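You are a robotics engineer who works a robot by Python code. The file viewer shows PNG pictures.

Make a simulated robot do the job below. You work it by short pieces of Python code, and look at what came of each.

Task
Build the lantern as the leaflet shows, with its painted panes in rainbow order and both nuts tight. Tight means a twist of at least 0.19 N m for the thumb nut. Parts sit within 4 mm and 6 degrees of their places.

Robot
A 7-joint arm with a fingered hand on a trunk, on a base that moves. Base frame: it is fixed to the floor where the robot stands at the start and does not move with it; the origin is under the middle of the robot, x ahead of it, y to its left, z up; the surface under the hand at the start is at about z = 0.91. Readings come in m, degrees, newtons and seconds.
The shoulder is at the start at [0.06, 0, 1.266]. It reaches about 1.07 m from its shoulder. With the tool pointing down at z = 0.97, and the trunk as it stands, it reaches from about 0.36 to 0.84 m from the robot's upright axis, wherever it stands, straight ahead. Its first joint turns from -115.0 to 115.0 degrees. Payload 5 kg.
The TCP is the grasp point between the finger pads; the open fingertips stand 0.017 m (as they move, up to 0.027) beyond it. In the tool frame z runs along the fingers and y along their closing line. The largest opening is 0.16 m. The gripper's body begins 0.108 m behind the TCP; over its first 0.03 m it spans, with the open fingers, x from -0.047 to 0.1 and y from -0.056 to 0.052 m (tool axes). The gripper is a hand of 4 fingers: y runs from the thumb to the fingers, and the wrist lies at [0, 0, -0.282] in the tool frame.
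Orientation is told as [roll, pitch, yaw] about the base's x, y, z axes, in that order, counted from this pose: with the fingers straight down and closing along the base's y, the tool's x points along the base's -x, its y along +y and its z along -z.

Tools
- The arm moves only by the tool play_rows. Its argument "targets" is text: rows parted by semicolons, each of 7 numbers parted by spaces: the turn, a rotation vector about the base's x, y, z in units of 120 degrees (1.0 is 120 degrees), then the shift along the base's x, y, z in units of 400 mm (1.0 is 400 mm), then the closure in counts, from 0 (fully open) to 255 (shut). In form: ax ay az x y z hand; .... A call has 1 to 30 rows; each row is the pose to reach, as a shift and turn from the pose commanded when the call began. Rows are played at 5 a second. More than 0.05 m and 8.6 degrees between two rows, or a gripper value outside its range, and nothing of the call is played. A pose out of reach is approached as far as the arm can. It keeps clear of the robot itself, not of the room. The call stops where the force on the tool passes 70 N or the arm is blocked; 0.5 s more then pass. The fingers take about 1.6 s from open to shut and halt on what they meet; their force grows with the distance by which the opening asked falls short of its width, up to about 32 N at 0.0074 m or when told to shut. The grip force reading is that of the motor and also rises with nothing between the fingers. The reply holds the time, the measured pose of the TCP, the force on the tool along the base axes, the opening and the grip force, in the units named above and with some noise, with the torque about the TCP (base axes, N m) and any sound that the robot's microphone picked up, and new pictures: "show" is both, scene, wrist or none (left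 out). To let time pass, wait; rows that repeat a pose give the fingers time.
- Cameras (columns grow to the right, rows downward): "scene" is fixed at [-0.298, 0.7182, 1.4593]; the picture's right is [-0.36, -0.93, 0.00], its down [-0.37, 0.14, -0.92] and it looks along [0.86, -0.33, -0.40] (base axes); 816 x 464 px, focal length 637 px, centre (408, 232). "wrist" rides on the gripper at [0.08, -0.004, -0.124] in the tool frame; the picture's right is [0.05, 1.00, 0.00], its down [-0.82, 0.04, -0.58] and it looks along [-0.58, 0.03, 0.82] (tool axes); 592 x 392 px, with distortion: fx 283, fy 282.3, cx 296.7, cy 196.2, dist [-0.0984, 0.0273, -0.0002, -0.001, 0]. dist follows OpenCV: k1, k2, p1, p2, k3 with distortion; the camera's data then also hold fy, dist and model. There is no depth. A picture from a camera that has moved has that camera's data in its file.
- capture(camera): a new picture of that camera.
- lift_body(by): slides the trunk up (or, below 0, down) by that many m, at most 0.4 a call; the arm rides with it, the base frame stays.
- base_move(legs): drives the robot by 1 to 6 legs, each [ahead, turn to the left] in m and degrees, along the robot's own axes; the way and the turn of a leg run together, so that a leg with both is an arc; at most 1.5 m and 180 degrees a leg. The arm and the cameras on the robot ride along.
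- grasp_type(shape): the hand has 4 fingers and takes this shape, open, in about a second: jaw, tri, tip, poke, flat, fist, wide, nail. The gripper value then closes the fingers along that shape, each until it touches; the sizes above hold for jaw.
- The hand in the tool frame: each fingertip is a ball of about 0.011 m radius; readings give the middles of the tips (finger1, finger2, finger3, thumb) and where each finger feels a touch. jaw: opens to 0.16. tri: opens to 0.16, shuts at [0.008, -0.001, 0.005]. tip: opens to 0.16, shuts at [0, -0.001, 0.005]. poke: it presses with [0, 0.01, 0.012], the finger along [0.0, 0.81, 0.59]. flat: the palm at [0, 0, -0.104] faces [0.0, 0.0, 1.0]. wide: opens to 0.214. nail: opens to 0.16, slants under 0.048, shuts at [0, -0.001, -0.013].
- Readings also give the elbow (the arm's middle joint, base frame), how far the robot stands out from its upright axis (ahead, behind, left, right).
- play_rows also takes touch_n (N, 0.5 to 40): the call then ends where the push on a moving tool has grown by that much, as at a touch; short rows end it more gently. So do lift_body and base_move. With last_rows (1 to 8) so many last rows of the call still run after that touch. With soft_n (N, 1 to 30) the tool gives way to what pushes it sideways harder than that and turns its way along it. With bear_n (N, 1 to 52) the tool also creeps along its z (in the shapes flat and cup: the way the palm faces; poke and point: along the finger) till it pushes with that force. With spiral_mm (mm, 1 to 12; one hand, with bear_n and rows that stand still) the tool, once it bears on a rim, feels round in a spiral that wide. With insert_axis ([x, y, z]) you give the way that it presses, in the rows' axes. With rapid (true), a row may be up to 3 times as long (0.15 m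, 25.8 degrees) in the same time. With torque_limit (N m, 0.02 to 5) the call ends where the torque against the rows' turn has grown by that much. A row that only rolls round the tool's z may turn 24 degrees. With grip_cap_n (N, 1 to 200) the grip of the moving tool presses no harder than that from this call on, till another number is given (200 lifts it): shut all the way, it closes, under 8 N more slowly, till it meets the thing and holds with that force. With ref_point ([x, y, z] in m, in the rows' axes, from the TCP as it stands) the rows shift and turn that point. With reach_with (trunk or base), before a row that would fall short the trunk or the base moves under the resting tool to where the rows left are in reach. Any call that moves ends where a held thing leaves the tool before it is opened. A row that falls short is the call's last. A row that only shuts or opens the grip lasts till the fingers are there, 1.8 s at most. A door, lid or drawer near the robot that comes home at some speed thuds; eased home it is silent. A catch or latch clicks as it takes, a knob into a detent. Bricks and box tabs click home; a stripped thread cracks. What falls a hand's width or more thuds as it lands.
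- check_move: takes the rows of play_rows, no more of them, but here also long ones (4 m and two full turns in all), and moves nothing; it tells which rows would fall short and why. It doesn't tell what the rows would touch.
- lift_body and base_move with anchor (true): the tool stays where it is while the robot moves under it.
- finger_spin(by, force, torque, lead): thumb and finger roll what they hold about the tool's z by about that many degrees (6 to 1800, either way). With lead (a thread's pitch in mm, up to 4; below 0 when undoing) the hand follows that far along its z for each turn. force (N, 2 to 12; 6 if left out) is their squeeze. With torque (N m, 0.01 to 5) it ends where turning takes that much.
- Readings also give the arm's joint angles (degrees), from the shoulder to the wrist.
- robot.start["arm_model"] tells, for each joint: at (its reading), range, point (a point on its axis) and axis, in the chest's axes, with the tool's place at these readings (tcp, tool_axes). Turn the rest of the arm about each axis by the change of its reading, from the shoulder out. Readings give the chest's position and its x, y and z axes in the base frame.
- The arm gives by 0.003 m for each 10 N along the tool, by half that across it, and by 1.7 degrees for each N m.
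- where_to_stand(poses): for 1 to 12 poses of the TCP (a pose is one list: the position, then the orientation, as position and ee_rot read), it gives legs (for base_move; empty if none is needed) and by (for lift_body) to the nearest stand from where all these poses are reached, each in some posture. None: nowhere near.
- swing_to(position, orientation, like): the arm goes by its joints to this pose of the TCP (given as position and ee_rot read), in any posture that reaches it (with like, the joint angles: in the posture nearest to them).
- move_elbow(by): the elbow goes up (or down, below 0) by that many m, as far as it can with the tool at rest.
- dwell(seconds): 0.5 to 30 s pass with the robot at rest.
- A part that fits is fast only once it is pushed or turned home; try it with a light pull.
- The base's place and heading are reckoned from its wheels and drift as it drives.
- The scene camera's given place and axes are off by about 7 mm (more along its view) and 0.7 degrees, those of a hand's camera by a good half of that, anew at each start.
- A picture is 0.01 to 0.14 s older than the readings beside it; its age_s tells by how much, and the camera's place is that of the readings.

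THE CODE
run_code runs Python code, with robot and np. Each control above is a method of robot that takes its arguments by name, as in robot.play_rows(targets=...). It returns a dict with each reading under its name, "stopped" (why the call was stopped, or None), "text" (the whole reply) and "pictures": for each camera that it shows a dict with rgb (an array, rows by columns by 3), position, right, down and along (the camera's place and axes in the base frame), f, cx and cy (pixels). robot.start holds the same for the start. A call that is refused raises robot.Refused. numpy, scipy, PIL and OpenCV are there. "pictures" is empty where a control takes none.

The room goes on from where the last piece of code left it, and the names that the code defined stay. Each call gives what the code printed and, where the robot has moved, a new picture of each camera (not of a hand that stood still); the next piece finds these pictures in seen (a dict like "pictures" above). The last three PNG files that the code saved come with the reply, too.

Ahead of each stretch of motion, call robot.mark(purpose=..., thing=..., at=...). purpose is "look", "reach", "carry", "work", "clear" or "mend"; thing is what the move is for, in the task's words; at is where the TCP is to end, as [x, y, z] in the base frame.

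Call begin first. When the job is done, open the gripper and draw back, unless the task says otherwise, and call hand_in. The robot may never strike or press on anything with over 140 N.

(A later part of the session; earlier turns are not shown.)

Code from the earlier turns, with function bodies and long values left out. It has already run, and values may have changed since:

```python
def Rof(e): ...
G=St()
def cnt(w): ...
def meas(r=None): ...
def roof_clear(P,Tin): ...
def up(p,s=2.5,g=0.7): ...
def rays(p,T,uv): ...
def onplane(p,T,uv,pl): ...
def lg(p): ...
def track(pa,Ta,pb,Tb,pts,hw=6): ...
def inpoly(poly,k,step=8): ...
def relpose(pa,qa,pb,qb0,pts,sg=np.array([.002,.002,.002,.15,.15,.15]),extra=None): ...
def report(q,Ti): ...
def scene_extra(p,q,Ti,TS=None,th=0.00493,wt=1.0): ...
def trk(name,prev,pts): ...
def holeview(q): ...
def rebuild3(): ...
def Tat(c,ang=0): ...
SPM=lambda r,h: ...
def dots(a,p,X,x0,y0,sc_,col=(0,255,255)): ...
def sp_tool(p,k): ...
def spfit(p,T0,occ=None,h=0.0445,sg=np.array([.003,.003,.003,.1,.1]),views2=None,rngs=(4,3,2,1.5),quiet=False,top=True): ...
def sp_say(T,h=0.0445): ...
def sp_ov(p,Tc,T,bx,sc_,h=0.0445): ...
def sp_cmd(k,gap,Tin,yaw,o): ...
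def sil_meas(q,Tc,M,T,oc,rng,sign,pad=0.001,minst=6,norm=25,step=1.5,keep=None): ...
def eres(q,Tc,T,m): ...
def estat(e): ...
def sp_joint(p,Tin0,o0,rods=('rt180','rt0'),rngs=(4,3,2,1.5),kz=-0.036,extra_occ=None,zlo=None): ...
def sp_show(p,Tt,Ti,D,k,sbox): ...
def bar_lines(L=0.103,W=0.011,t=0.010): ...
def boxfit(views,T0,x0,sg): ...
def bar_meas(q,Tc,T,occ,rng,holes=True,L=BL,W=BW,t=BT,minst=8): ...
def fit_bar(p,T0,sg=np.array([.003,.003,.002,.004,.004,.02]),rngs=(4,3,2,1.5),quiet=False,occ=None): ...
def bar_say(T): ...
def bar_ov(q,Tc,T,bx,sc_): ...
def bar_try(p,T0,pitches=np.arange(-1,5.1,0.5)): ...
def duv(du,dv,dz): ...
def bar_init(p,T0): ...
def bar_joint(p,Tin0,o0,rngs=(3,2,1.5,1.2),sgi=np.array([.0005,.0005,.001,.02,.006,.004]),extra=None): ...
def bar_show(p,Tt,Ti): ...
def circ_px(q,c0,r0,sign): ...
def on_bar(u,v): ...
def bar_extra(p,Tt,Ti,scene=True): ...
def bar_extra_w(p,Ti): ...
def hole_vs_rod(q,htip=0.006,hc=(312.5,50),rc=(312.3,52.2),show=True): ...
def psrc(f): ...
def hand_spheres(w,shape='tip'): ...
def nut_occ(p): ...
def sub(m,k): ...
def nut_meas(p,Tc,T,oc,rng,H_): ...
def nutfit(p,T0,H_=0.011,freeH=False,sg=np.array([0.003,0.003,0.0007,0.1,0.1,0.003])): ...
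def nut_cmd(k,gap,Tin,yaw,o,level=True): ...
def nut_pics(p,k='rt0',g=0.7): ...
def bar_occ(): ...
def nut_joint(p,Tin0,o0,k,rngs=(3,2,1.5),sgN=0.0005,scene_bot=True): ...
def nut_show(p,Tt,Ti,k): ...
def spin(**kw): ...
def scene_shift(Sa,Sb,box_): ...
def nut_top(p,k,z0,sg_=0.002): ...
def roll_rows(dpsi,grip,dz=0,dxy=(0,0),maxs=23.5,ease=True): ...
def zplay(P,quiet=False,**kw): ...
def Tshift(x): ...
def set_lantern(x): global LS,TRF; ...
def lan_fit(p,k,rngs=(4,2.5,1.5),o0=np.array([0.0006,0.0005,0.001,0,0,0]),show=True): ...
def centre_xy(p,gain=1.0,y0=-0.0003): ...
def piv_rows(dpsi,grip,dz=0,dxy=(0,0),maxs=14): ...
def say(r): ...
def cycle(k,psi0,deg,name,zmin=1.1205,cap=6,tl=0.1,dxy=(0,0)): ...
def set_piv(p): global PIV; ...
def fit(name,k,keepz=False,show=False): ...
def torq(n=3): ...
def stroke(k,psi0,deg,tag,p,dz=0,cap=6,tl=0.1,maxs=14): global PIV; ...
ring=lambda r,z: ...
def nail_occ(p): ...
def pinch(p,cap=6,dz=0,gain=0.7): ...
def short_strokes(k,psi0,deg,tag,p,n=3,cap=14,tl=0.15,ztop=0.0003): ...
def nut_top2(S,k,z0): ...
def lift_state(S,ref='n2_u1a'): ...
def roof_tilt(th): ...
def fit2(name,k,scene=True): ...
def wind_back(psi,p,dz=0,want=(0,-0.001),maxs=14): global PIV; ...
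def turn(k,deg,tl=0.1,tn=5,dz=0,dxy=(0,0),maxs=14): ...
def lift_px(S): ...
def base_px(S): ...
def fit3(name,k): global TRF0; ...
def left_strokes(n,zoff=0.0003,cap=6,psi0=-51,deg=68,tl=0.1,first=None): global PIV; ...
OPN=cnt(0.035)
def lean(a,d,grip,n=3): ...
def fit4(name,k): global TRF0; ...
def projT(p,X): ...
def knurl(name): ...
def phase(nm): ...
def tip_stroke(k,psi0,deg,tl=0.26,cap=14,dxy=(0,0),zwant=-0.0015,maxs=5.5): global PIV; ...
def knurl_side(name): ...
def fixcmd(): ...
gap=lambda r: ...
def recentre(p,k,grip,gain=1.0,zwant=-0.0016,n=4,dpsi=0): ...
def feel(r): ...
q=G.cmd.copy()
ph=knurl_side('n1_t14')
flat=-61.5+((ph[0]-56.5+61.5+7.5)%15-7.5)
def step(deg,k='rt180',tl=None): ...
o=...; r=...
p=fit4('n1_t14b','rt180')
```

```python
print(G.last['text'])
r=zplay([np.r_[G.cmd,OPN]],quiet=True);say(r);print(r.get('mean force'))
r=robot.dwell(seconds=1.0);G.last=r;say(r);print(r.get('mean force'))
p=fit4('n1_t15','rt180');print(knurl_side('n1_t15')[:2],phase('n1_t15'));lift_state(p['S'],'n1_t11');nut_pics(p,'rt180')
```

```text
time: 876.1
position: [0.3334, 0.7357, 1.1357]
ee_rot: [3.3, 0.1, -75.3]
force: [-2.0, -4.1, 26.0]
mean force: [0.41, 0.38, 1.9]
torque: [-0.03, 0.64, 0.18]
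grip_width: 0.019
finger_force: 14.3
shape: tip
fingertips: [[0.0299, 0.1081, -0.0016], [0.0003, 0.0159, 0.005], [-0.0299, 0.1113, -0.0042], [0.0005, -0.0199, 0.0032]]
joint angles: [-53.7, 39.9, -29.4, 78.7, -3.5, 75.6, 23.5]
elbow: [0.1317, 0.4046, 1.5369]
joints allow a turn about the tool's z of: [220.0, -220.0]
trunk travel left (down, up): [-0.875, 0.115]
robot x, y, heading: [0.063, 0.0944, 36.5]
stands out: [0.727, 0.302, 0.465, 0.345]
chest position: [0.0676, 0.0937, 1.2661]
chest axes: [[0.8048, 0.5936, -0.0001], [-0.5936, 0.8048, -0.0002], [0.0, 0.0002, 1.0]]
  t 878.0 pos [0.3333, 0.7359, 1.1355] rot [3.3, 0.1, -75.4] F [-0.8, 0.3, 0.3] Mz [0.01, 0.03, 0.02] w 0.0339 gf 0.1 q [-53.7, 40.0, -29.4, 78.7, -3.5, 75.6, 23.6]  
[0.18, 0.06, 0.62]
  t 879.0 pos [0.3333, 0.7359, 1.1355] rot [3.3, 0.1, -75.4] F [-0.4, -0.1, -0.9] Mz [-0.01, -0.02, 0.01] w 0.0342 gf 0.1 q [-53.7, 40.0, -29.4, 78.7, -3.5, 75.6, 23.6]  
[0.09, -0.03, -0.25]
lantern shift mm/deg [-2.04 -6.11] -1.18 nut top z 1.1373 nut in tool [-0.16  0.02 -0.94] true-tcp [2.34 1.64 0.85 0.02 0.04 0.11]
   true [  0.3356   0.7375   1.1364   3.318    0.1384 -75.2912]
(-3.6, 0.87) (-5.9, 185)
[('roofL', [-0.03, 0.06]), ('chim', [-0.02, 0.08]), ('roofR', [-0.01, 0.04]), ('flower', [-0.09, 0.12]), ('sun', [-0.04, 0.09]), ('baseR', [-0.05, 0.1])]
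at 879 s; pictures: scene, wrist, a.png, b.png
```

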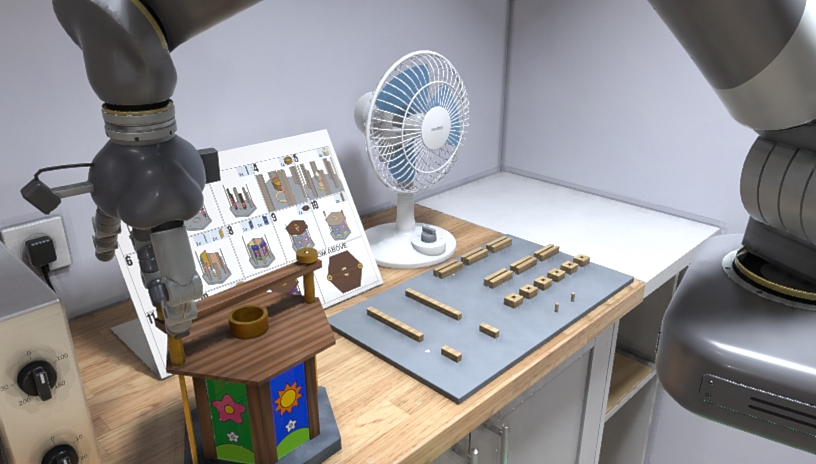

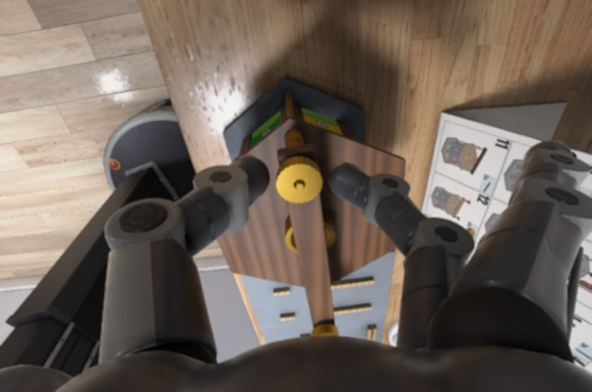

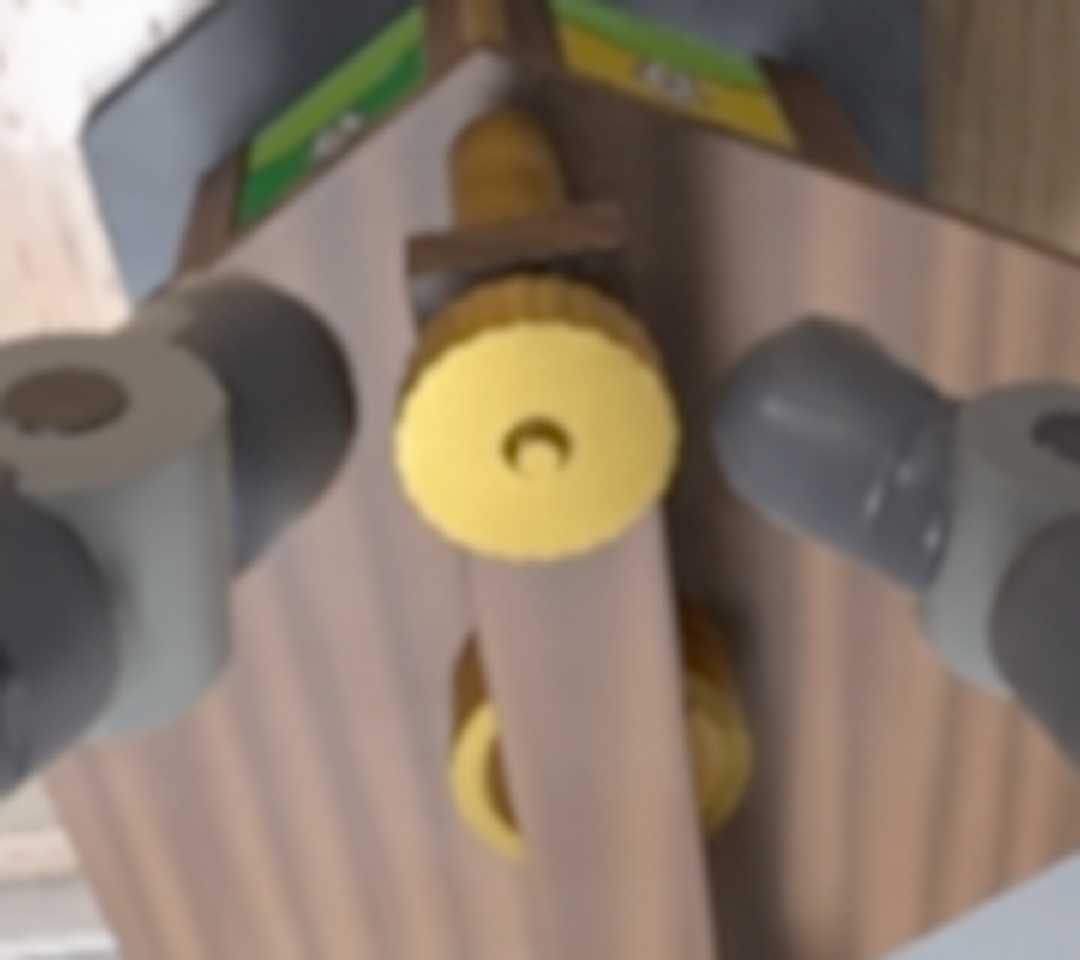

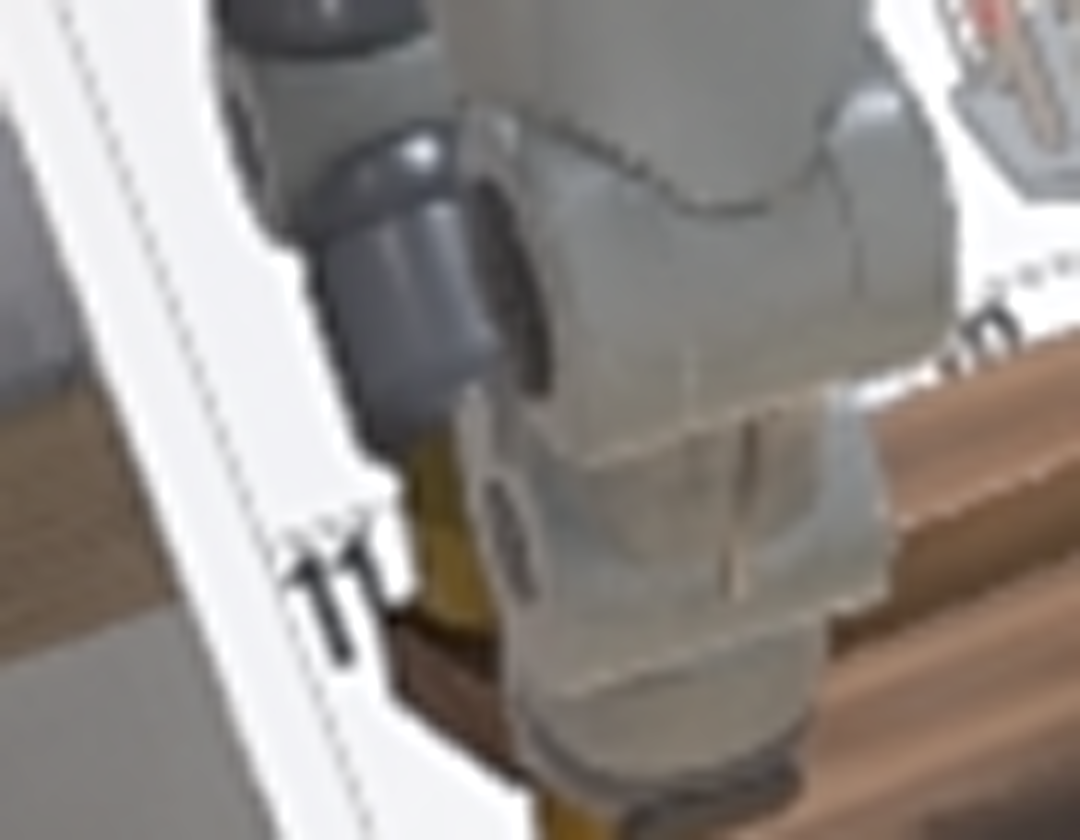

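```python
PIV=np.array([0,-0.0005,0])
r=zplay(piv_rows(-88.5-G.cmd[5],OPN,0.0002,(0,0),maxs=7),quiet=True);say(r)
p=fit4('n1_t15a','rt180');print(knurl_side('n1_t15a')[:2],G.cmd)
if abs(p['nut'][0])<0.0006 and abs(p['nut'][1]+0.0005)<0.0014 and -0.0022<p['nut'][2]<-0.0002:
    r=zplay([np.r_[G.cmd,255]],quiet=True,grip_cap_n=7.5);feel(r)
    p=fit4('n1_t15b','rt180');print(knurl_side('n1_t15b')[:2])
```

```text
t 880.0 pos [0.3358, 0.735, 1.1343] rot [3.2, 0.1, -87.9] F [-0.5, 0.6, -0.4] Mz [-0.02, -0.04, 0.03] w 0.0342 gf 0.0 q [-55.3, 41.1, -32.3, 78.2, -2.1, 76.9, 34.6]  
lantern shift mm/deg [-2.   -5.95] -1.25 nut top z 1.1376 nut in tool [ 0.98 -0.33 -2.8 ] true-tcp [ 0.5   1.63  0.55 -0.07  0.12  0.05]
   true [  0.3363   0.7366   1.1349   3.1289   0.2161 -87.8537]
(-3.7, 0.66) [  0.33305873   0.74229223   1.13605619   0.           0.
 -88.5       ]
at 880 s; pictures: scene, wrist
```

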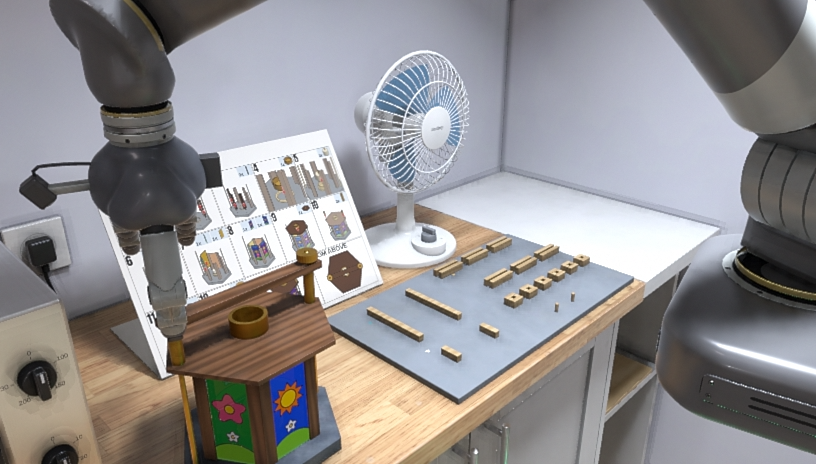

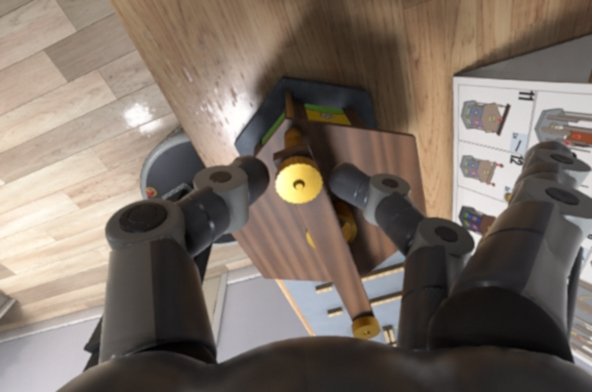

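```python
q=G.cmd.copy();q[:2]+=(Rof([0,0,q[5]])@np.r_[0.0005,0,0])[:2];q[2]+=0.0009
r=zplay([np.r_[q,OPN],np.r_[q,OPN],np.r_[q,255]],quiet=True,grip_cap_n=7.5);o=feel(r)
p=fit4('n1_t15b','rt180');print(knurl_side('n1_t15b')[:2])
```

```text
t 881.9 gap 38.9 dx -1.6 cx -0.7 R 12.5 z1 6.9 z3 3.1 gf 7.1 M [-0.06, -0.11, 0.0] F [-0.7, 2.0, 1.8] [-0.45, -0.08, 0.85] pos [0.3349, 0.7365, 1.1383] psi -87.8
lantern shift mm/deg [-2.04 -5.9 ] -1.3 nut top z 1.1376 nut in tool [ 0.17 -1.05  0.63] true-tcp [ 1.94  1.03 -0.04 -0.05  0.15  0.06]
   true [  0.3368   0.7375   1.1383   3.2518   0.2459 -87.7387]
(2.4, 0.76)
at 882 s; pictures: scene, wrist
```

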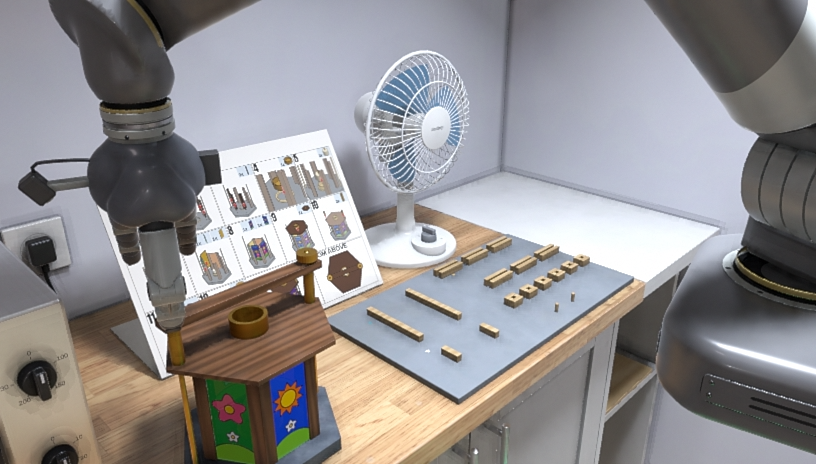

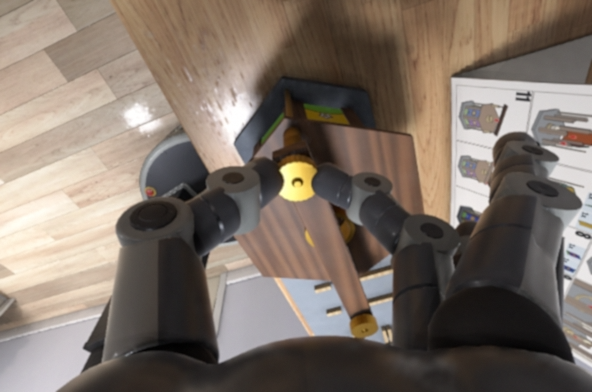

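```python
r=zplay([np.r_[G.cmd,OPN]],quiet=True);say(r);print(r.get('mean force'))
r=robot.dwell(seconds=1.0);G.last=r;say(r);print(r.get('mean force'))
p=fit4('n1_t16','rt180');print(knurl_side('n1_t16')[:2],phase('n1_t16'));lift_state(p['S'],'n1_t11');nut_pics(p,'rt180')
print([ (round(r['time'],1),r.get('sound')) for P,kw,r in G.log if r['time']>500 and r.get('sound')])
```

```text
t 883.1 pos [0.337, 0.7358, 1.1363] rot [3.2, 0.2, -87.9] F [-1.0, -0.6, 0.3] Mz [0.02, 0.02, -0.03] w 0.0353 gf 0.1 q [-55.2, 41.1, -32.3, 78.0, -2.2, 77.1, 34.4]  
[-0.62, -0.44, 2.24]
  t 884.1 pos [0.3369, 0.7358, 1.1364] rot [3.2, 0.1, -87.8] F [-0.7, 0.2, -0.6] Mz [0.0, 0.02, 0.03] w 0.0353 gf 0.0 q [-55.2, 41.1, -32.3, 78.0, -2.2, 77.1, 34.4]  
[0.09, 0.09, 0.02]
lantern shift mm/deg [-1.97 -5.9 ] -1.27 nut top z 1.1378 nut in tool [ 0.52 -1.38 -1.55] true-tcp [ 0.43  1.39 -0.05 -0.06  0.15  0.04]
   true [  0.3373   0.7372   1.1364   3.1419   0.2459 -87.7565]
(-1.3, 0.77) (-4.0, 197)
[('roofL', [-0.03, 0.07]), ('chim', [-0.04, 0.07]), ('roofR', [-0.01, 0.03]), ('flower', [-0.03, 0.08]), ('sun', [-0.04, 0.08]), ('baseR', [-0.03, 0.12])]
[]
at 884 s; pictures: scene, wrist, a.png, b.png
```

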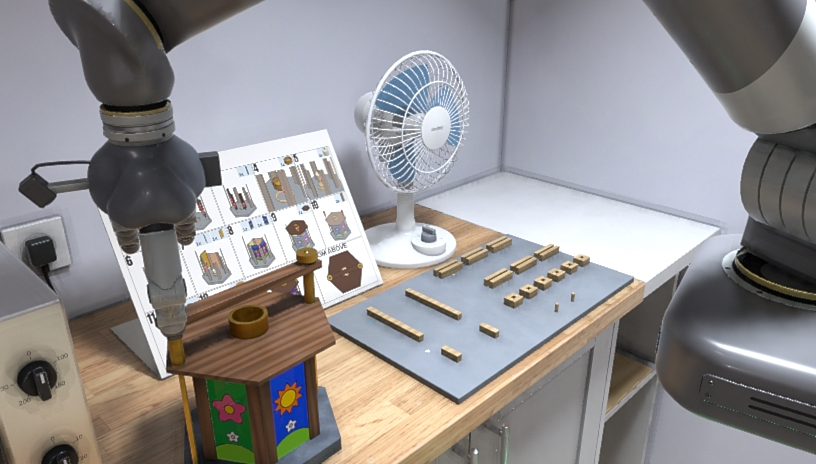

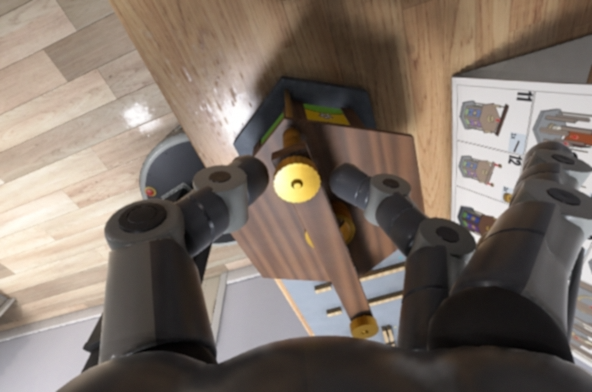

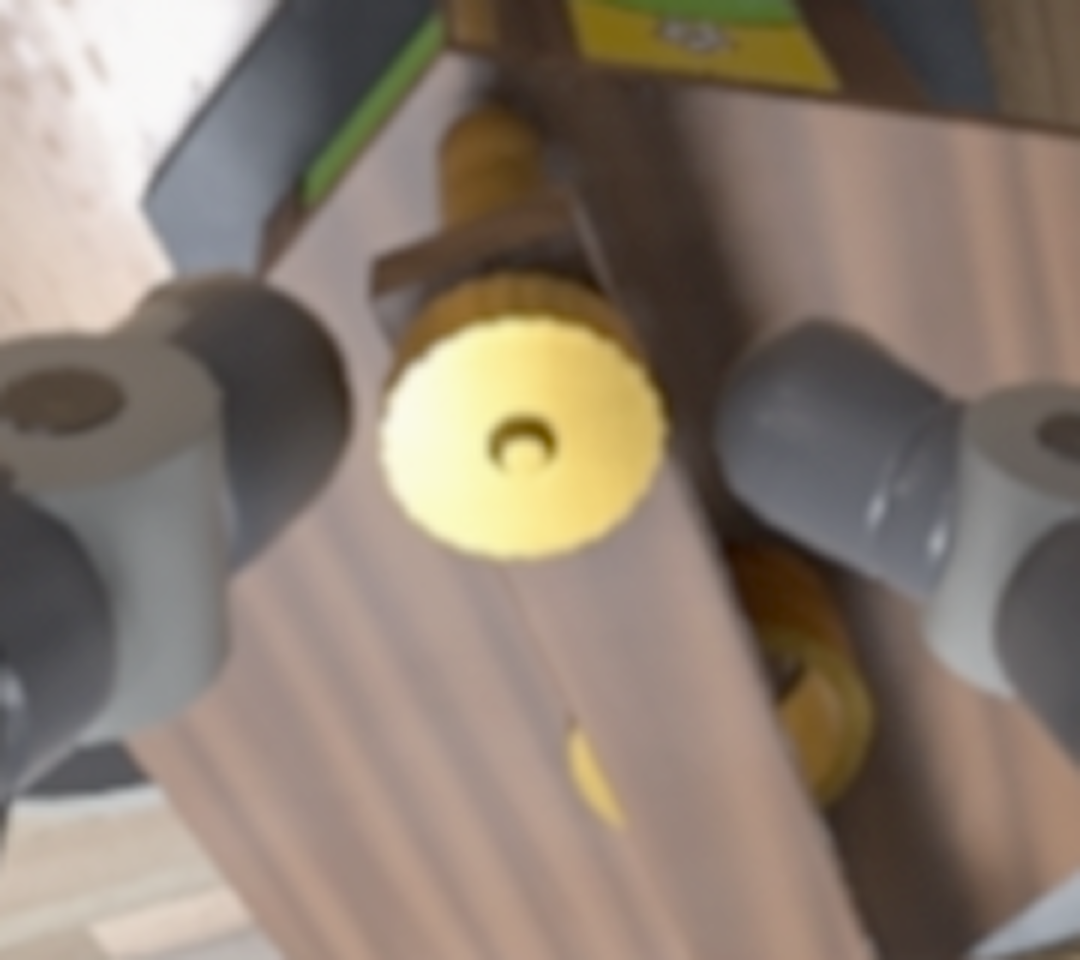

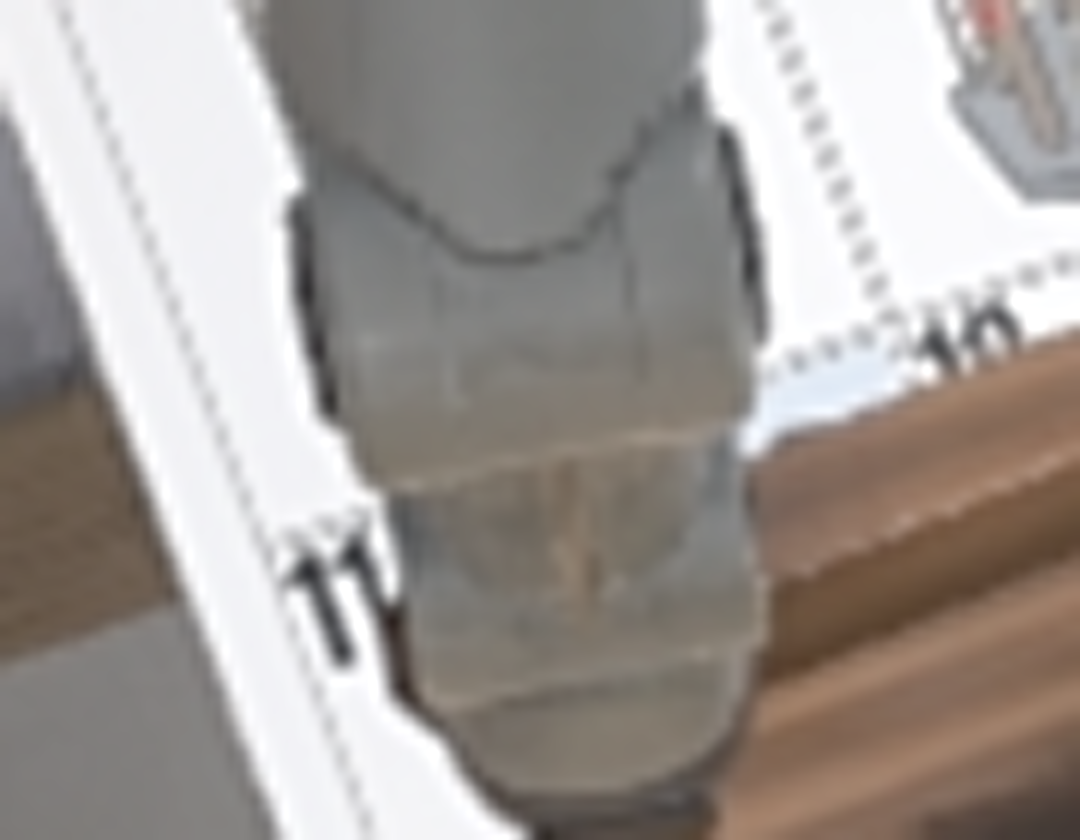

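```python
PIV=np.array([0,-0.0005,0])
r=zplay(piv_rows(-61.2-G.cmd[5],OPN,0.0009,(0,0),maxs=7.5),quiet=True);say(r)
p=fit4('n1_t16a','rt180');print(knurl_side('n1_t16a')[:2],G.cmd)
```

```text
  t 885.4 pos [0.3354, 0.7372, 1.1353] rot [3.3, -0.1, -60.8] F [0.1, 0.7, -0.6] Mz [0.0, 0.0, 0.02] w 0.0353 gf 0.0 q [-50.9, 38.9, -25.1, 79.0, -5.7, 74.3, 11.0]  
lantern shift mm/deg [-2.02 -5.94] -0.99 nut top z 1.1369 nut in tool [-0.77 -0.98 -0.14] true-tcp [ 0.49  1.36  1.56  0.03 -0.09  0.05]
   true [  0.3359   0.7386   1.1369   3.3324  -0.1932 -60.747 ]
(-1.0, 0.71) [  0.33298397   0.74301985   1.13785619   0.           0.
 -61.2       ]
at 885 s; pictures: scene, wrist
```

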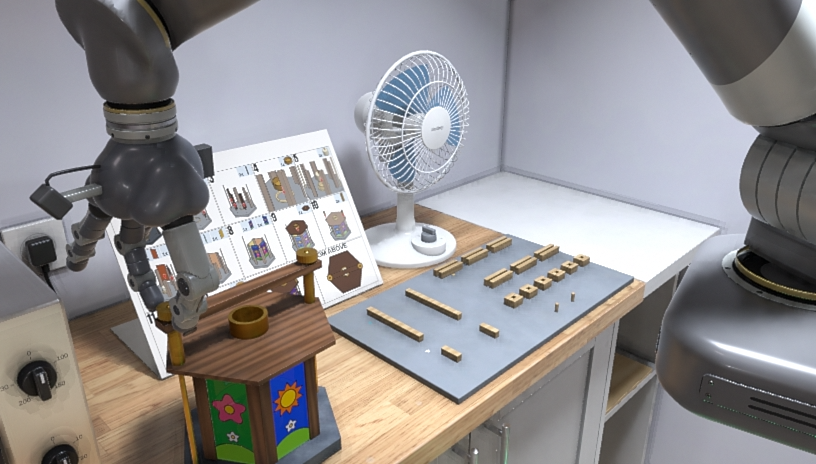

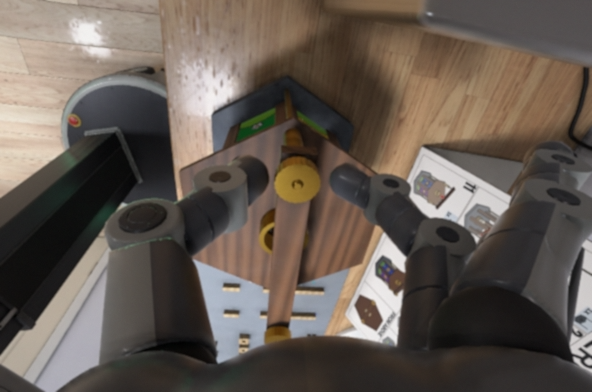

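```python
q=G.cmd.copy();q[:2]+=(Rof([0,0,q[5]])@np.r_[-0.00045,0,0])[:2]
r=zplay([np.r_[q,OPN],np.r_[q,255]],quiet=True,grip_cap_n=6);o=feel(r)
p=fit4('n1_t16b','rt180');print(knurl_side('n1_t16b')[:2])
```

```text
t 887.1 gap 45.0 dx -1.4 cx -0.6 R 13.2 z1 5.7 z3 4.6 gf 5.8 M [-0.02, 0.03, 0.05] F [-1.8, -1.7, 0.6] None pos [0.3339, 0.7377, 1.1353] psi -60.9
lantern shift mm/deg [-2.07 -5.86] -1.06 nut top z 1.1371 nut in tool [-0.86 -0.59 -0.8 ] true-tcp [ 1.68  0.89  0.99  0.02 -0.07  0.06]
   true [  0.3356   0.7386   1.1363   3.2237  -0.1672 -60.838 ]
(-1.0, 0.88)
at 887 s; pictures: scene, wrist
```

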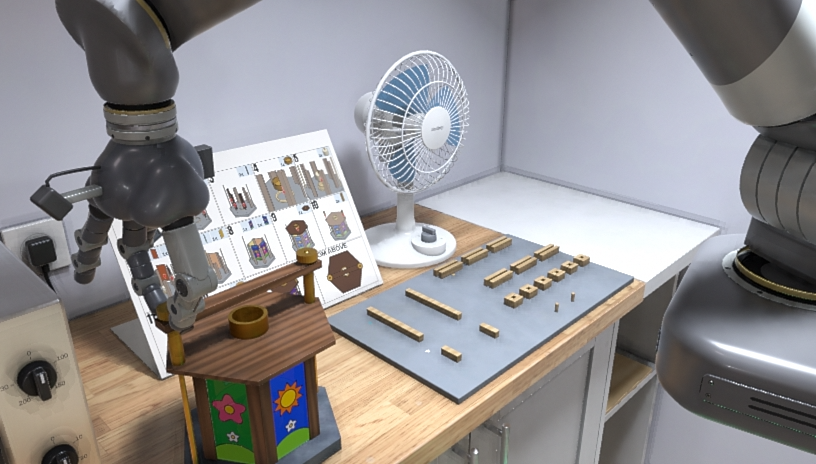

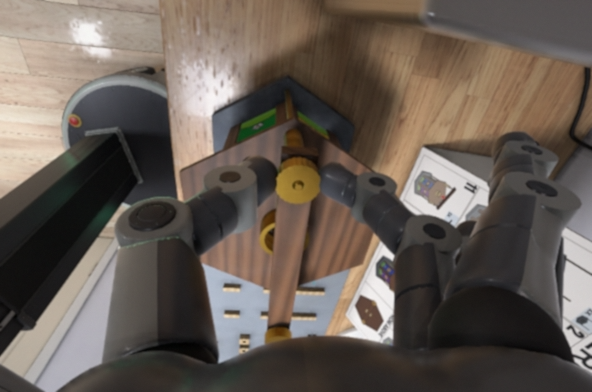

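```python
calm=lambda o,r: bool(o) and o['gap']>40.8 and (r.get('mean force') is None or abs(r['mean force'][2])<1.5)
PIV=np.array([0,-0.0005,0])
r=zplay([np.r_[G.cmd,255]]*2,quiet=True,grip_cap_n=10);o=feel(r)
if calm(o,r):
    r=zplay([np.r_[G.cmd,255]]*2,quiet=True,grip_cap_n=14);o=feel(r)
    if calm(o,r):
        r,o=step(2)
if not calm(o,r):
    print('not calm');r=zplay([np.r_[G.cmd,OPN]],quiet=True);say(r)
p=fit4('n1_t16c','rt180');print(knurl_side('n1_t16c')[:2])
```

```text
t 887.9 gap 44.3 dx -0.3 cx -1.7 R 13.0 z1 6.2 z3 4.4 gf 10.0 M [-0.04, 0.02, 0.01] F [-1.8, 0.7, 0.9] [-2.02, -0.33, -0.02] pos [0.3339, 0.7378, 1.1354] psi -60.9
   t 888.5 gap 44.3 dx -0.5 cx -1.4 R 13.0 z1 6.6 z3 5.1 gf 13.8 M [-0.01, 0.01, 0.02] F [-2.0, 0.1, 0.4] [-2.13, -0.23, 0.16] pos [0.3338, 0.7379, 1.1353] psi -60.9
   t 889.1 gap 44.3 dx -1.1 cx -1.6 R 13.4 z1 6.1 z3 4.7 gf 14.4 M [0.02, 0.01, 0.05] F [-2.3, 0.5, 0.3] None pos [0.334, 0.7378, 1.1354] psi -62.4
lantern shift mm/deg [-2.03 -5.89] -1.19 nut top z 1.1374 nut in tool [-0.83 -0.69 -0.78] true-tcp [ 1.93  0.87  1.28  0.02 -0.04  0.07]
   true [ 3.35900e-01  7.38700e-01  1.13670e+00  3.12460e+00 -4.19000e-02
 -6.23298e+01]
(-1.4, 0.8)
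at 889 s; pictures: scene, wrist
```

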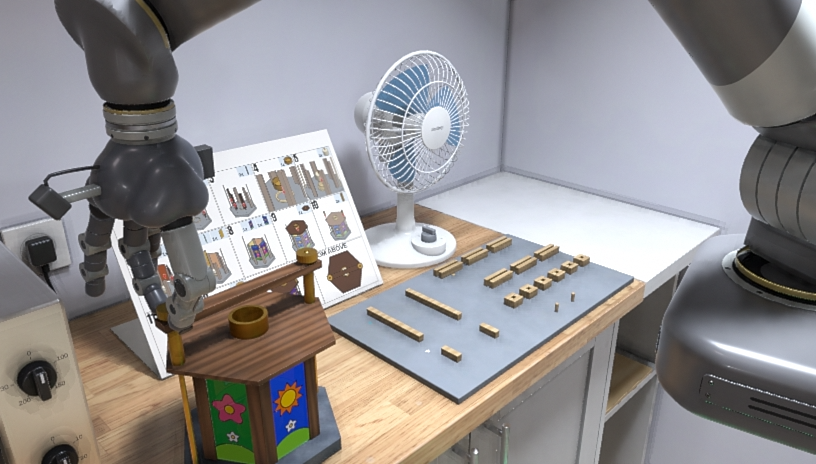

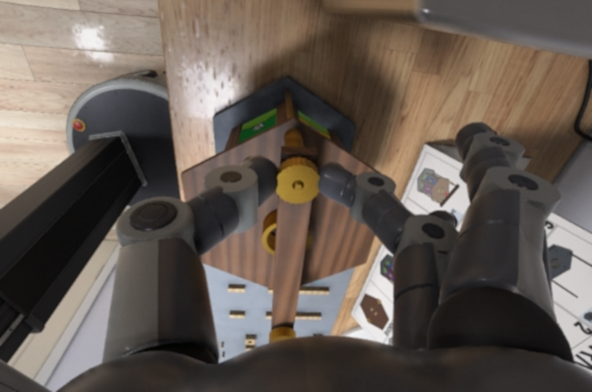

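```python
def step(deg,k='rt180',tl=None,d=(0,0),n=1):
    dxy=(Rof([0,0,G.cmd[5]])@np.r_[d,0])[:2];c=G.cmd[:3]+Rof([0,0,G.cmd[5]])@PIV
    P=np.array([np.r_[c+np.r_[dxy,0]*a-Rof([0,0,G.cmd[5]-deg*a])@PIV,0,0,G.cmd[5]-deg*a,255] for a in np.arange(1,n+1)/n])
    r=zplay(P,quiet=True,**({'torque_limit':tl} if tl else {}));o=feel(r);print('    tips',r['fingertips'][1],r['fingertips'][3],r.get('sound') or '')
    if r['stopped']:
        print(r['stopped'])
        if n>1: fixcmd()
        else: G.cmd=np.r_[P[0,:5],r['ee_rot'][2]]
    return r,o
r,o=step(2.5,tl=0.16,d=(-0.0004,-0.0003))
if not calm(o,r):
    print('not calm');r=zplay([np.r_[G.cmd,OPN]],quiet=True);say(r)
p=fit4('n1_t16d','rt180');print(knurl_side('n1_t16d')[:2])
```

```text
t 889.6 gap 44.3 dx 0.5 cx -1.1 R 13.4 z1 6.1 z3 4.7 gf 13.9 M [0.05, 0.03, 0.09] F [-1.9, 1.8, -0.6] None pos [0.3342, 0.7376, 1.1355] psi -64.8
    tips [-0.0005, 0.0198, 0.006] [0.0001, -0.0245, 0.0039] 
lantern shift mm/deg [-2.03 -5.95] -1.15 nut top z 1.1375 nut in tool [-0.57 -0.69 -0.83] true-tcp [ 1.83  0.74  1.24  0.02 -0.01  0.07]
   true [ 3.36000e-01  7.38300e-01  1.13670e+00  3.11910e+00 -1.48000e-02
 -6.47276e+01]
(-1.2, 0.9)
at 890 s; pictures: scene, wrist
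```

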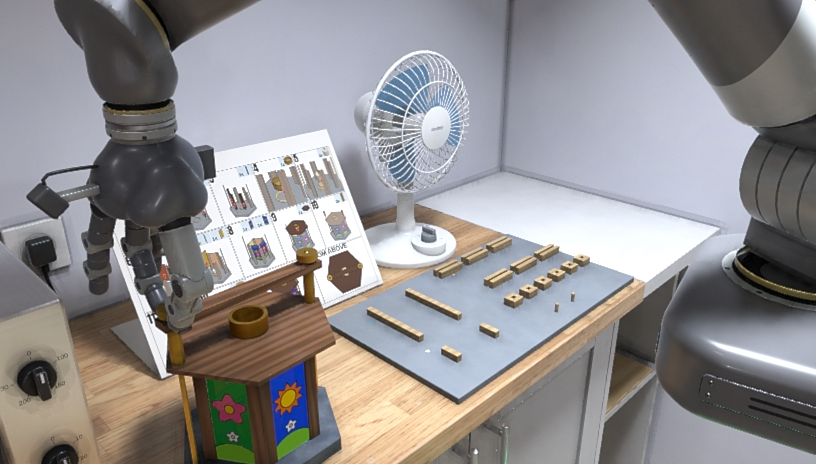

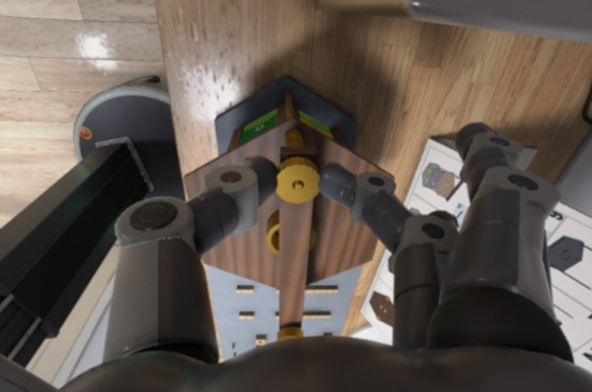

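```python
r=zplay([np.r_[G.cmd,cnt(0.033)]],quiet=True)
PIV=np.array([0,-0.0005,0]);print(G.cmd)
q=G.cmd.copy();q[5]+=5.0;q[:2]+=(Rof([0,0,q[5]])@np.r_[-0.0006,0,0])[:2]
r=zplay([np.r_[(G.cmd+q)/2,cnt(0.033)],np.r_[q,cnt(0.033)]],quiet=True);say(r)
p=fit4('n1_t17a','rt180');print(knurl_side('n1_t17a')[:2],G.cmd)
```

```text
[  0.33313088   0.74209809   1.13785619   0.           0.
 -65.7       ]
  t 891.9 pos [0.3349, 0.7351, 1.1362] rot [3.1, -0.1, -60.5] F [-0.4, 0.7, -0.2] Mz [0.02, 0.02, 0.0] w 0.031 gf 0.1 q [-50.7, 38.6, -24.9, 79.4, -5.8, 74.2, 10.7]  
lantern shift mm/deg [-2.05 -5.88] -1.12 nut top z 1.1372 nut in tool [ 1.05  0.01 -0.31] true-tcp [ 1.18  1.55  0.73  0.02 -0.05  0.06]
   true [  0.3361   0.7366   1.1369   3.1184  -0.154  -60.4376]
(-1.5, 0.92) [  0.33342451   0.74157485   1.13785619   0.           0.
 -60.7       ]
at 892 s; pictures: scene, wrist
```

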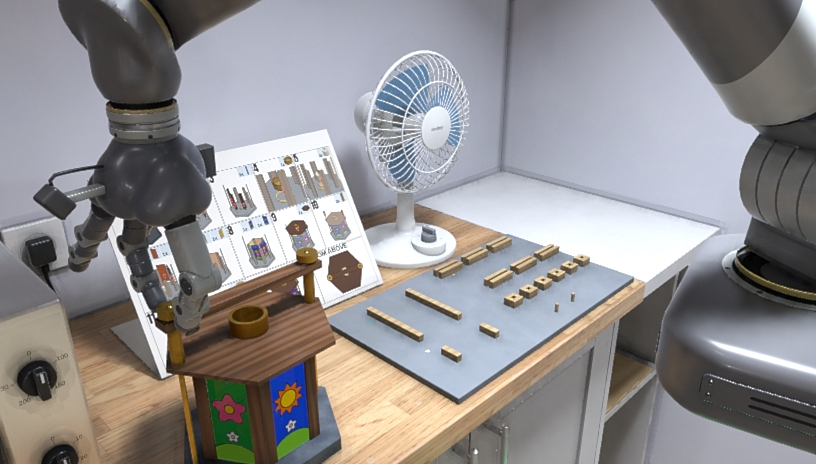

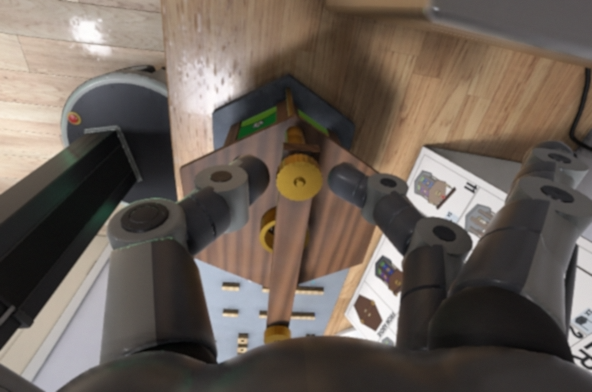

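```python
def ftool(r):
    F=np.array(r.get('mean force') or r['force']);return (Rof([0,0,r['ee_rot'][2]]).T@F).round(1)
r=zplay([np.r_[G.cmd,255]],quiet=True,grip_cap_n=6);o=feel(r);print(ftool(r))
if calm(o,r):
    r=zplay([np.r_[G.cmd,255]]*2,quiet=True,grip_cap_n=14);o=feel(r);print(ftool(r))
if not calm(o,r):
    print('not calm');r=zplay([np.r_[G.cmd,OPN]],quiet=True);say(r)
p=fit4('n1_t17b','rt180');print(knurl_side('n1_t17b')[:2])
```

```text
t 893.2 gap 45.2 dx -1.2 cx 1.3 R 12.9 z1 6.8 z3 5.4 gf 6.1 M [0.0, 0.01, 0.02] F [0.4, -0.4, -0.3] [-0.02, 0.01, 0.11] pos [0.3354, 0.735, 1.1357] psi -60.5
[ 0.  -0.  -0.1]
   t 894.1 gap 44.7 dx -0.8 cx 1.1 R 13.2 z1 6.3 z3 4.2 gf 13.7 M [0.0, -0.03, 0.06] F [-0.6, -0.3, 0.2] [0.17, -0.3, -0.07] pos [0.3355, 0.735, 1.1356] psi -60.5
[-0.3  0.   0.1]
lantern shift mm/deg [-2.03 -5.95] -1.16 nut top z 1.1375 nut in tool [ 1.18  0.16 -0.92] true-tcp [ 0.61  1.44  1.01 -0.   -0.01  0.06]
   true [  0.3361   0.7364   1.1366   3.1     -0.1149 -60.4379]
(-1.3, 0.82)
at 894 s; pictures: scene, wrist
```

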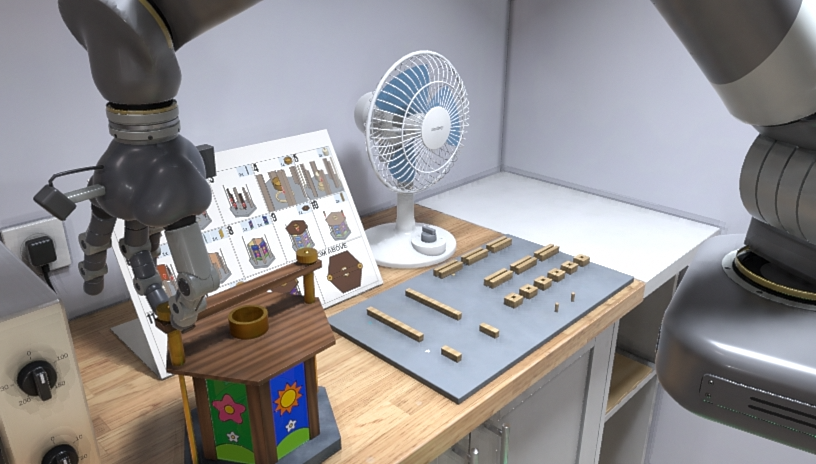

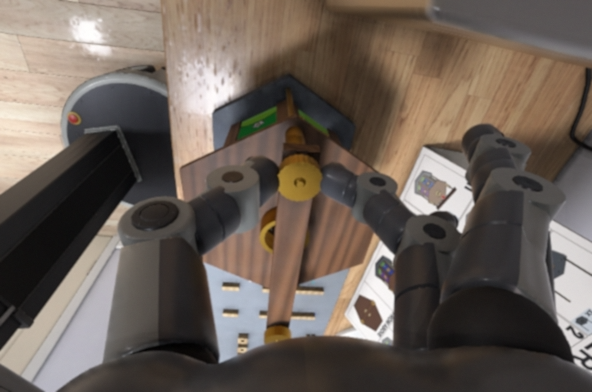

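```python
PIV=np.array([0.0012,0,0])
r=zplay([np.r_[G.cmd,255]]*2,quiet=True,grip_cap_n=28);o=feel(r);print(ftool(r))
if calm(o,r):
    r,o=step(1.8,d=(0.0003,0));print(ftool(r))
if not calm(o,r) or np.linalg.norm(r['force'][:2])>6:
    print('not calm');r=zplay([np.r_[G.cmd,OPN]],quiet=True);say(r)
p=fit4('n1_t17c','rt180');print(knurl_side('n1_t17c')[:2])
```

```text
t 894.8 gap 43.0 dx -1.2 cx 0.4 R 12.9 z1 5.9 z3 4.9 gf 28.2 M [0.01, -0.04, 0.06] F [0.6, -1.1, -1.0] [0.1, -0.73, 0.21] pos [0.3355, 0.7347, 1.1352] psi -60.5
[-0.7 -0.3 -0.2]
   t 895.3 gap 43.0 dx -0.7 cx 0.9 R 13.3 z1 5.9 z3 3.7 gf 27.5 M [-0.01, -0.03, 0.09] F [-0.1, -3.0, -0.3] None pos [0.3355, 0.7347, 1.1354] psi -61.7
    tips [-0.0006, 0.021, 0.0058] [0.0003, -0.022, 0.0044] 
[-2.6 -1.5  0.3]
lantern shift mm/deg [-2.03 -5.9 ] -1.22 nut top z 1.1373 nut in tool [ 1.44  0.38 -1.03] true-tcp [ 0.62  1.49  0.9   0.01 -0.01  0.06]
   true [  0.3361   0.7362   1.1363   3.2128  -0.2107 -61.6396]
(-1.6, 0.94)
at 895 s; pictures: scene, wrist
```

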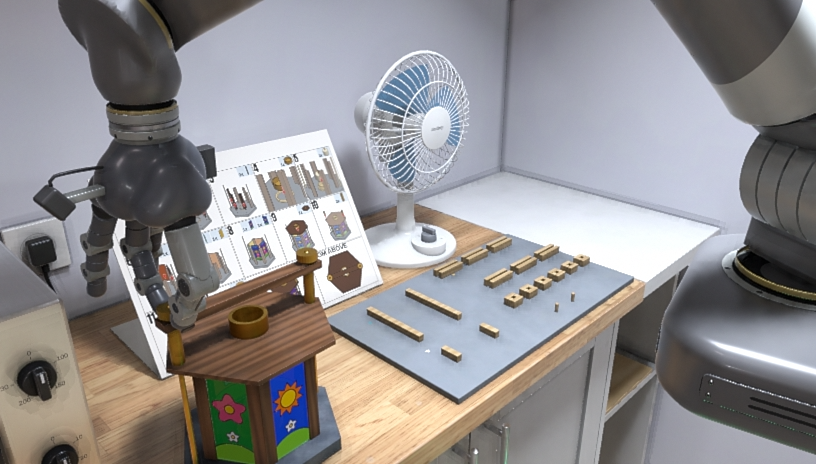

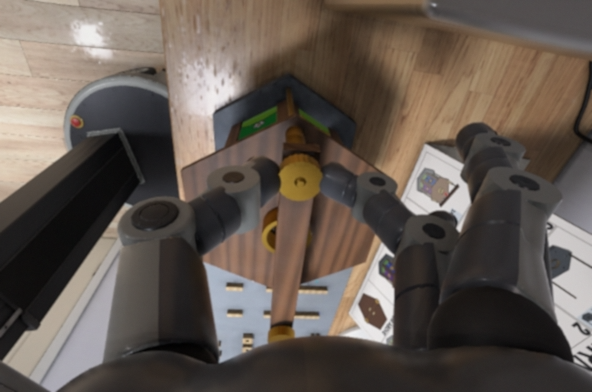

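```python
r,o=step(2.5,tl=0.2,d=(0.0007,0.0002));print(ftool(r))
if not calm(o,r) or np.linalg.norm(r['force'][:2])>6.5:
    print('not calm');r=zplay([np.r_[G.cmd,OPN]],quiet=True);say(r)
p=fit4('n1_t17d','rt180');print(knurl_side('n1_t17d')[:2]);nut_pics(p,'rt180')
```

```text
t 895.7 gap 44.3 dx -0.4 cx 1.2 R 13.4 z1 6.2 z3 4.2 gf 28.3 M [-0.03, -0.01, 0.11] F [-1.2, -4.9, 0.3] None pos [0.3355, 0.7347, 1.1353] psi -64.0
    tips [-0.0006, 0.021, 0.0058] [0.0005, -0.0233, 0.0038] 
[-3.9 -3.2 -0.3]
lantern shift mm/deg [-2.06 -5.74] -1.34 nut top z 1.1371 nut in tool [ 1.44  0.37 -1.21] true-tcp [0.71 1.73 0.59 0.03 0.03 0.04]
   true [  0.3362   0.7364   1.1359   3.03    -0.3694 -63.9559]
(-1.8, 0.88)
at 896 s; pictures: scene, wrist, a.png, b.png
```

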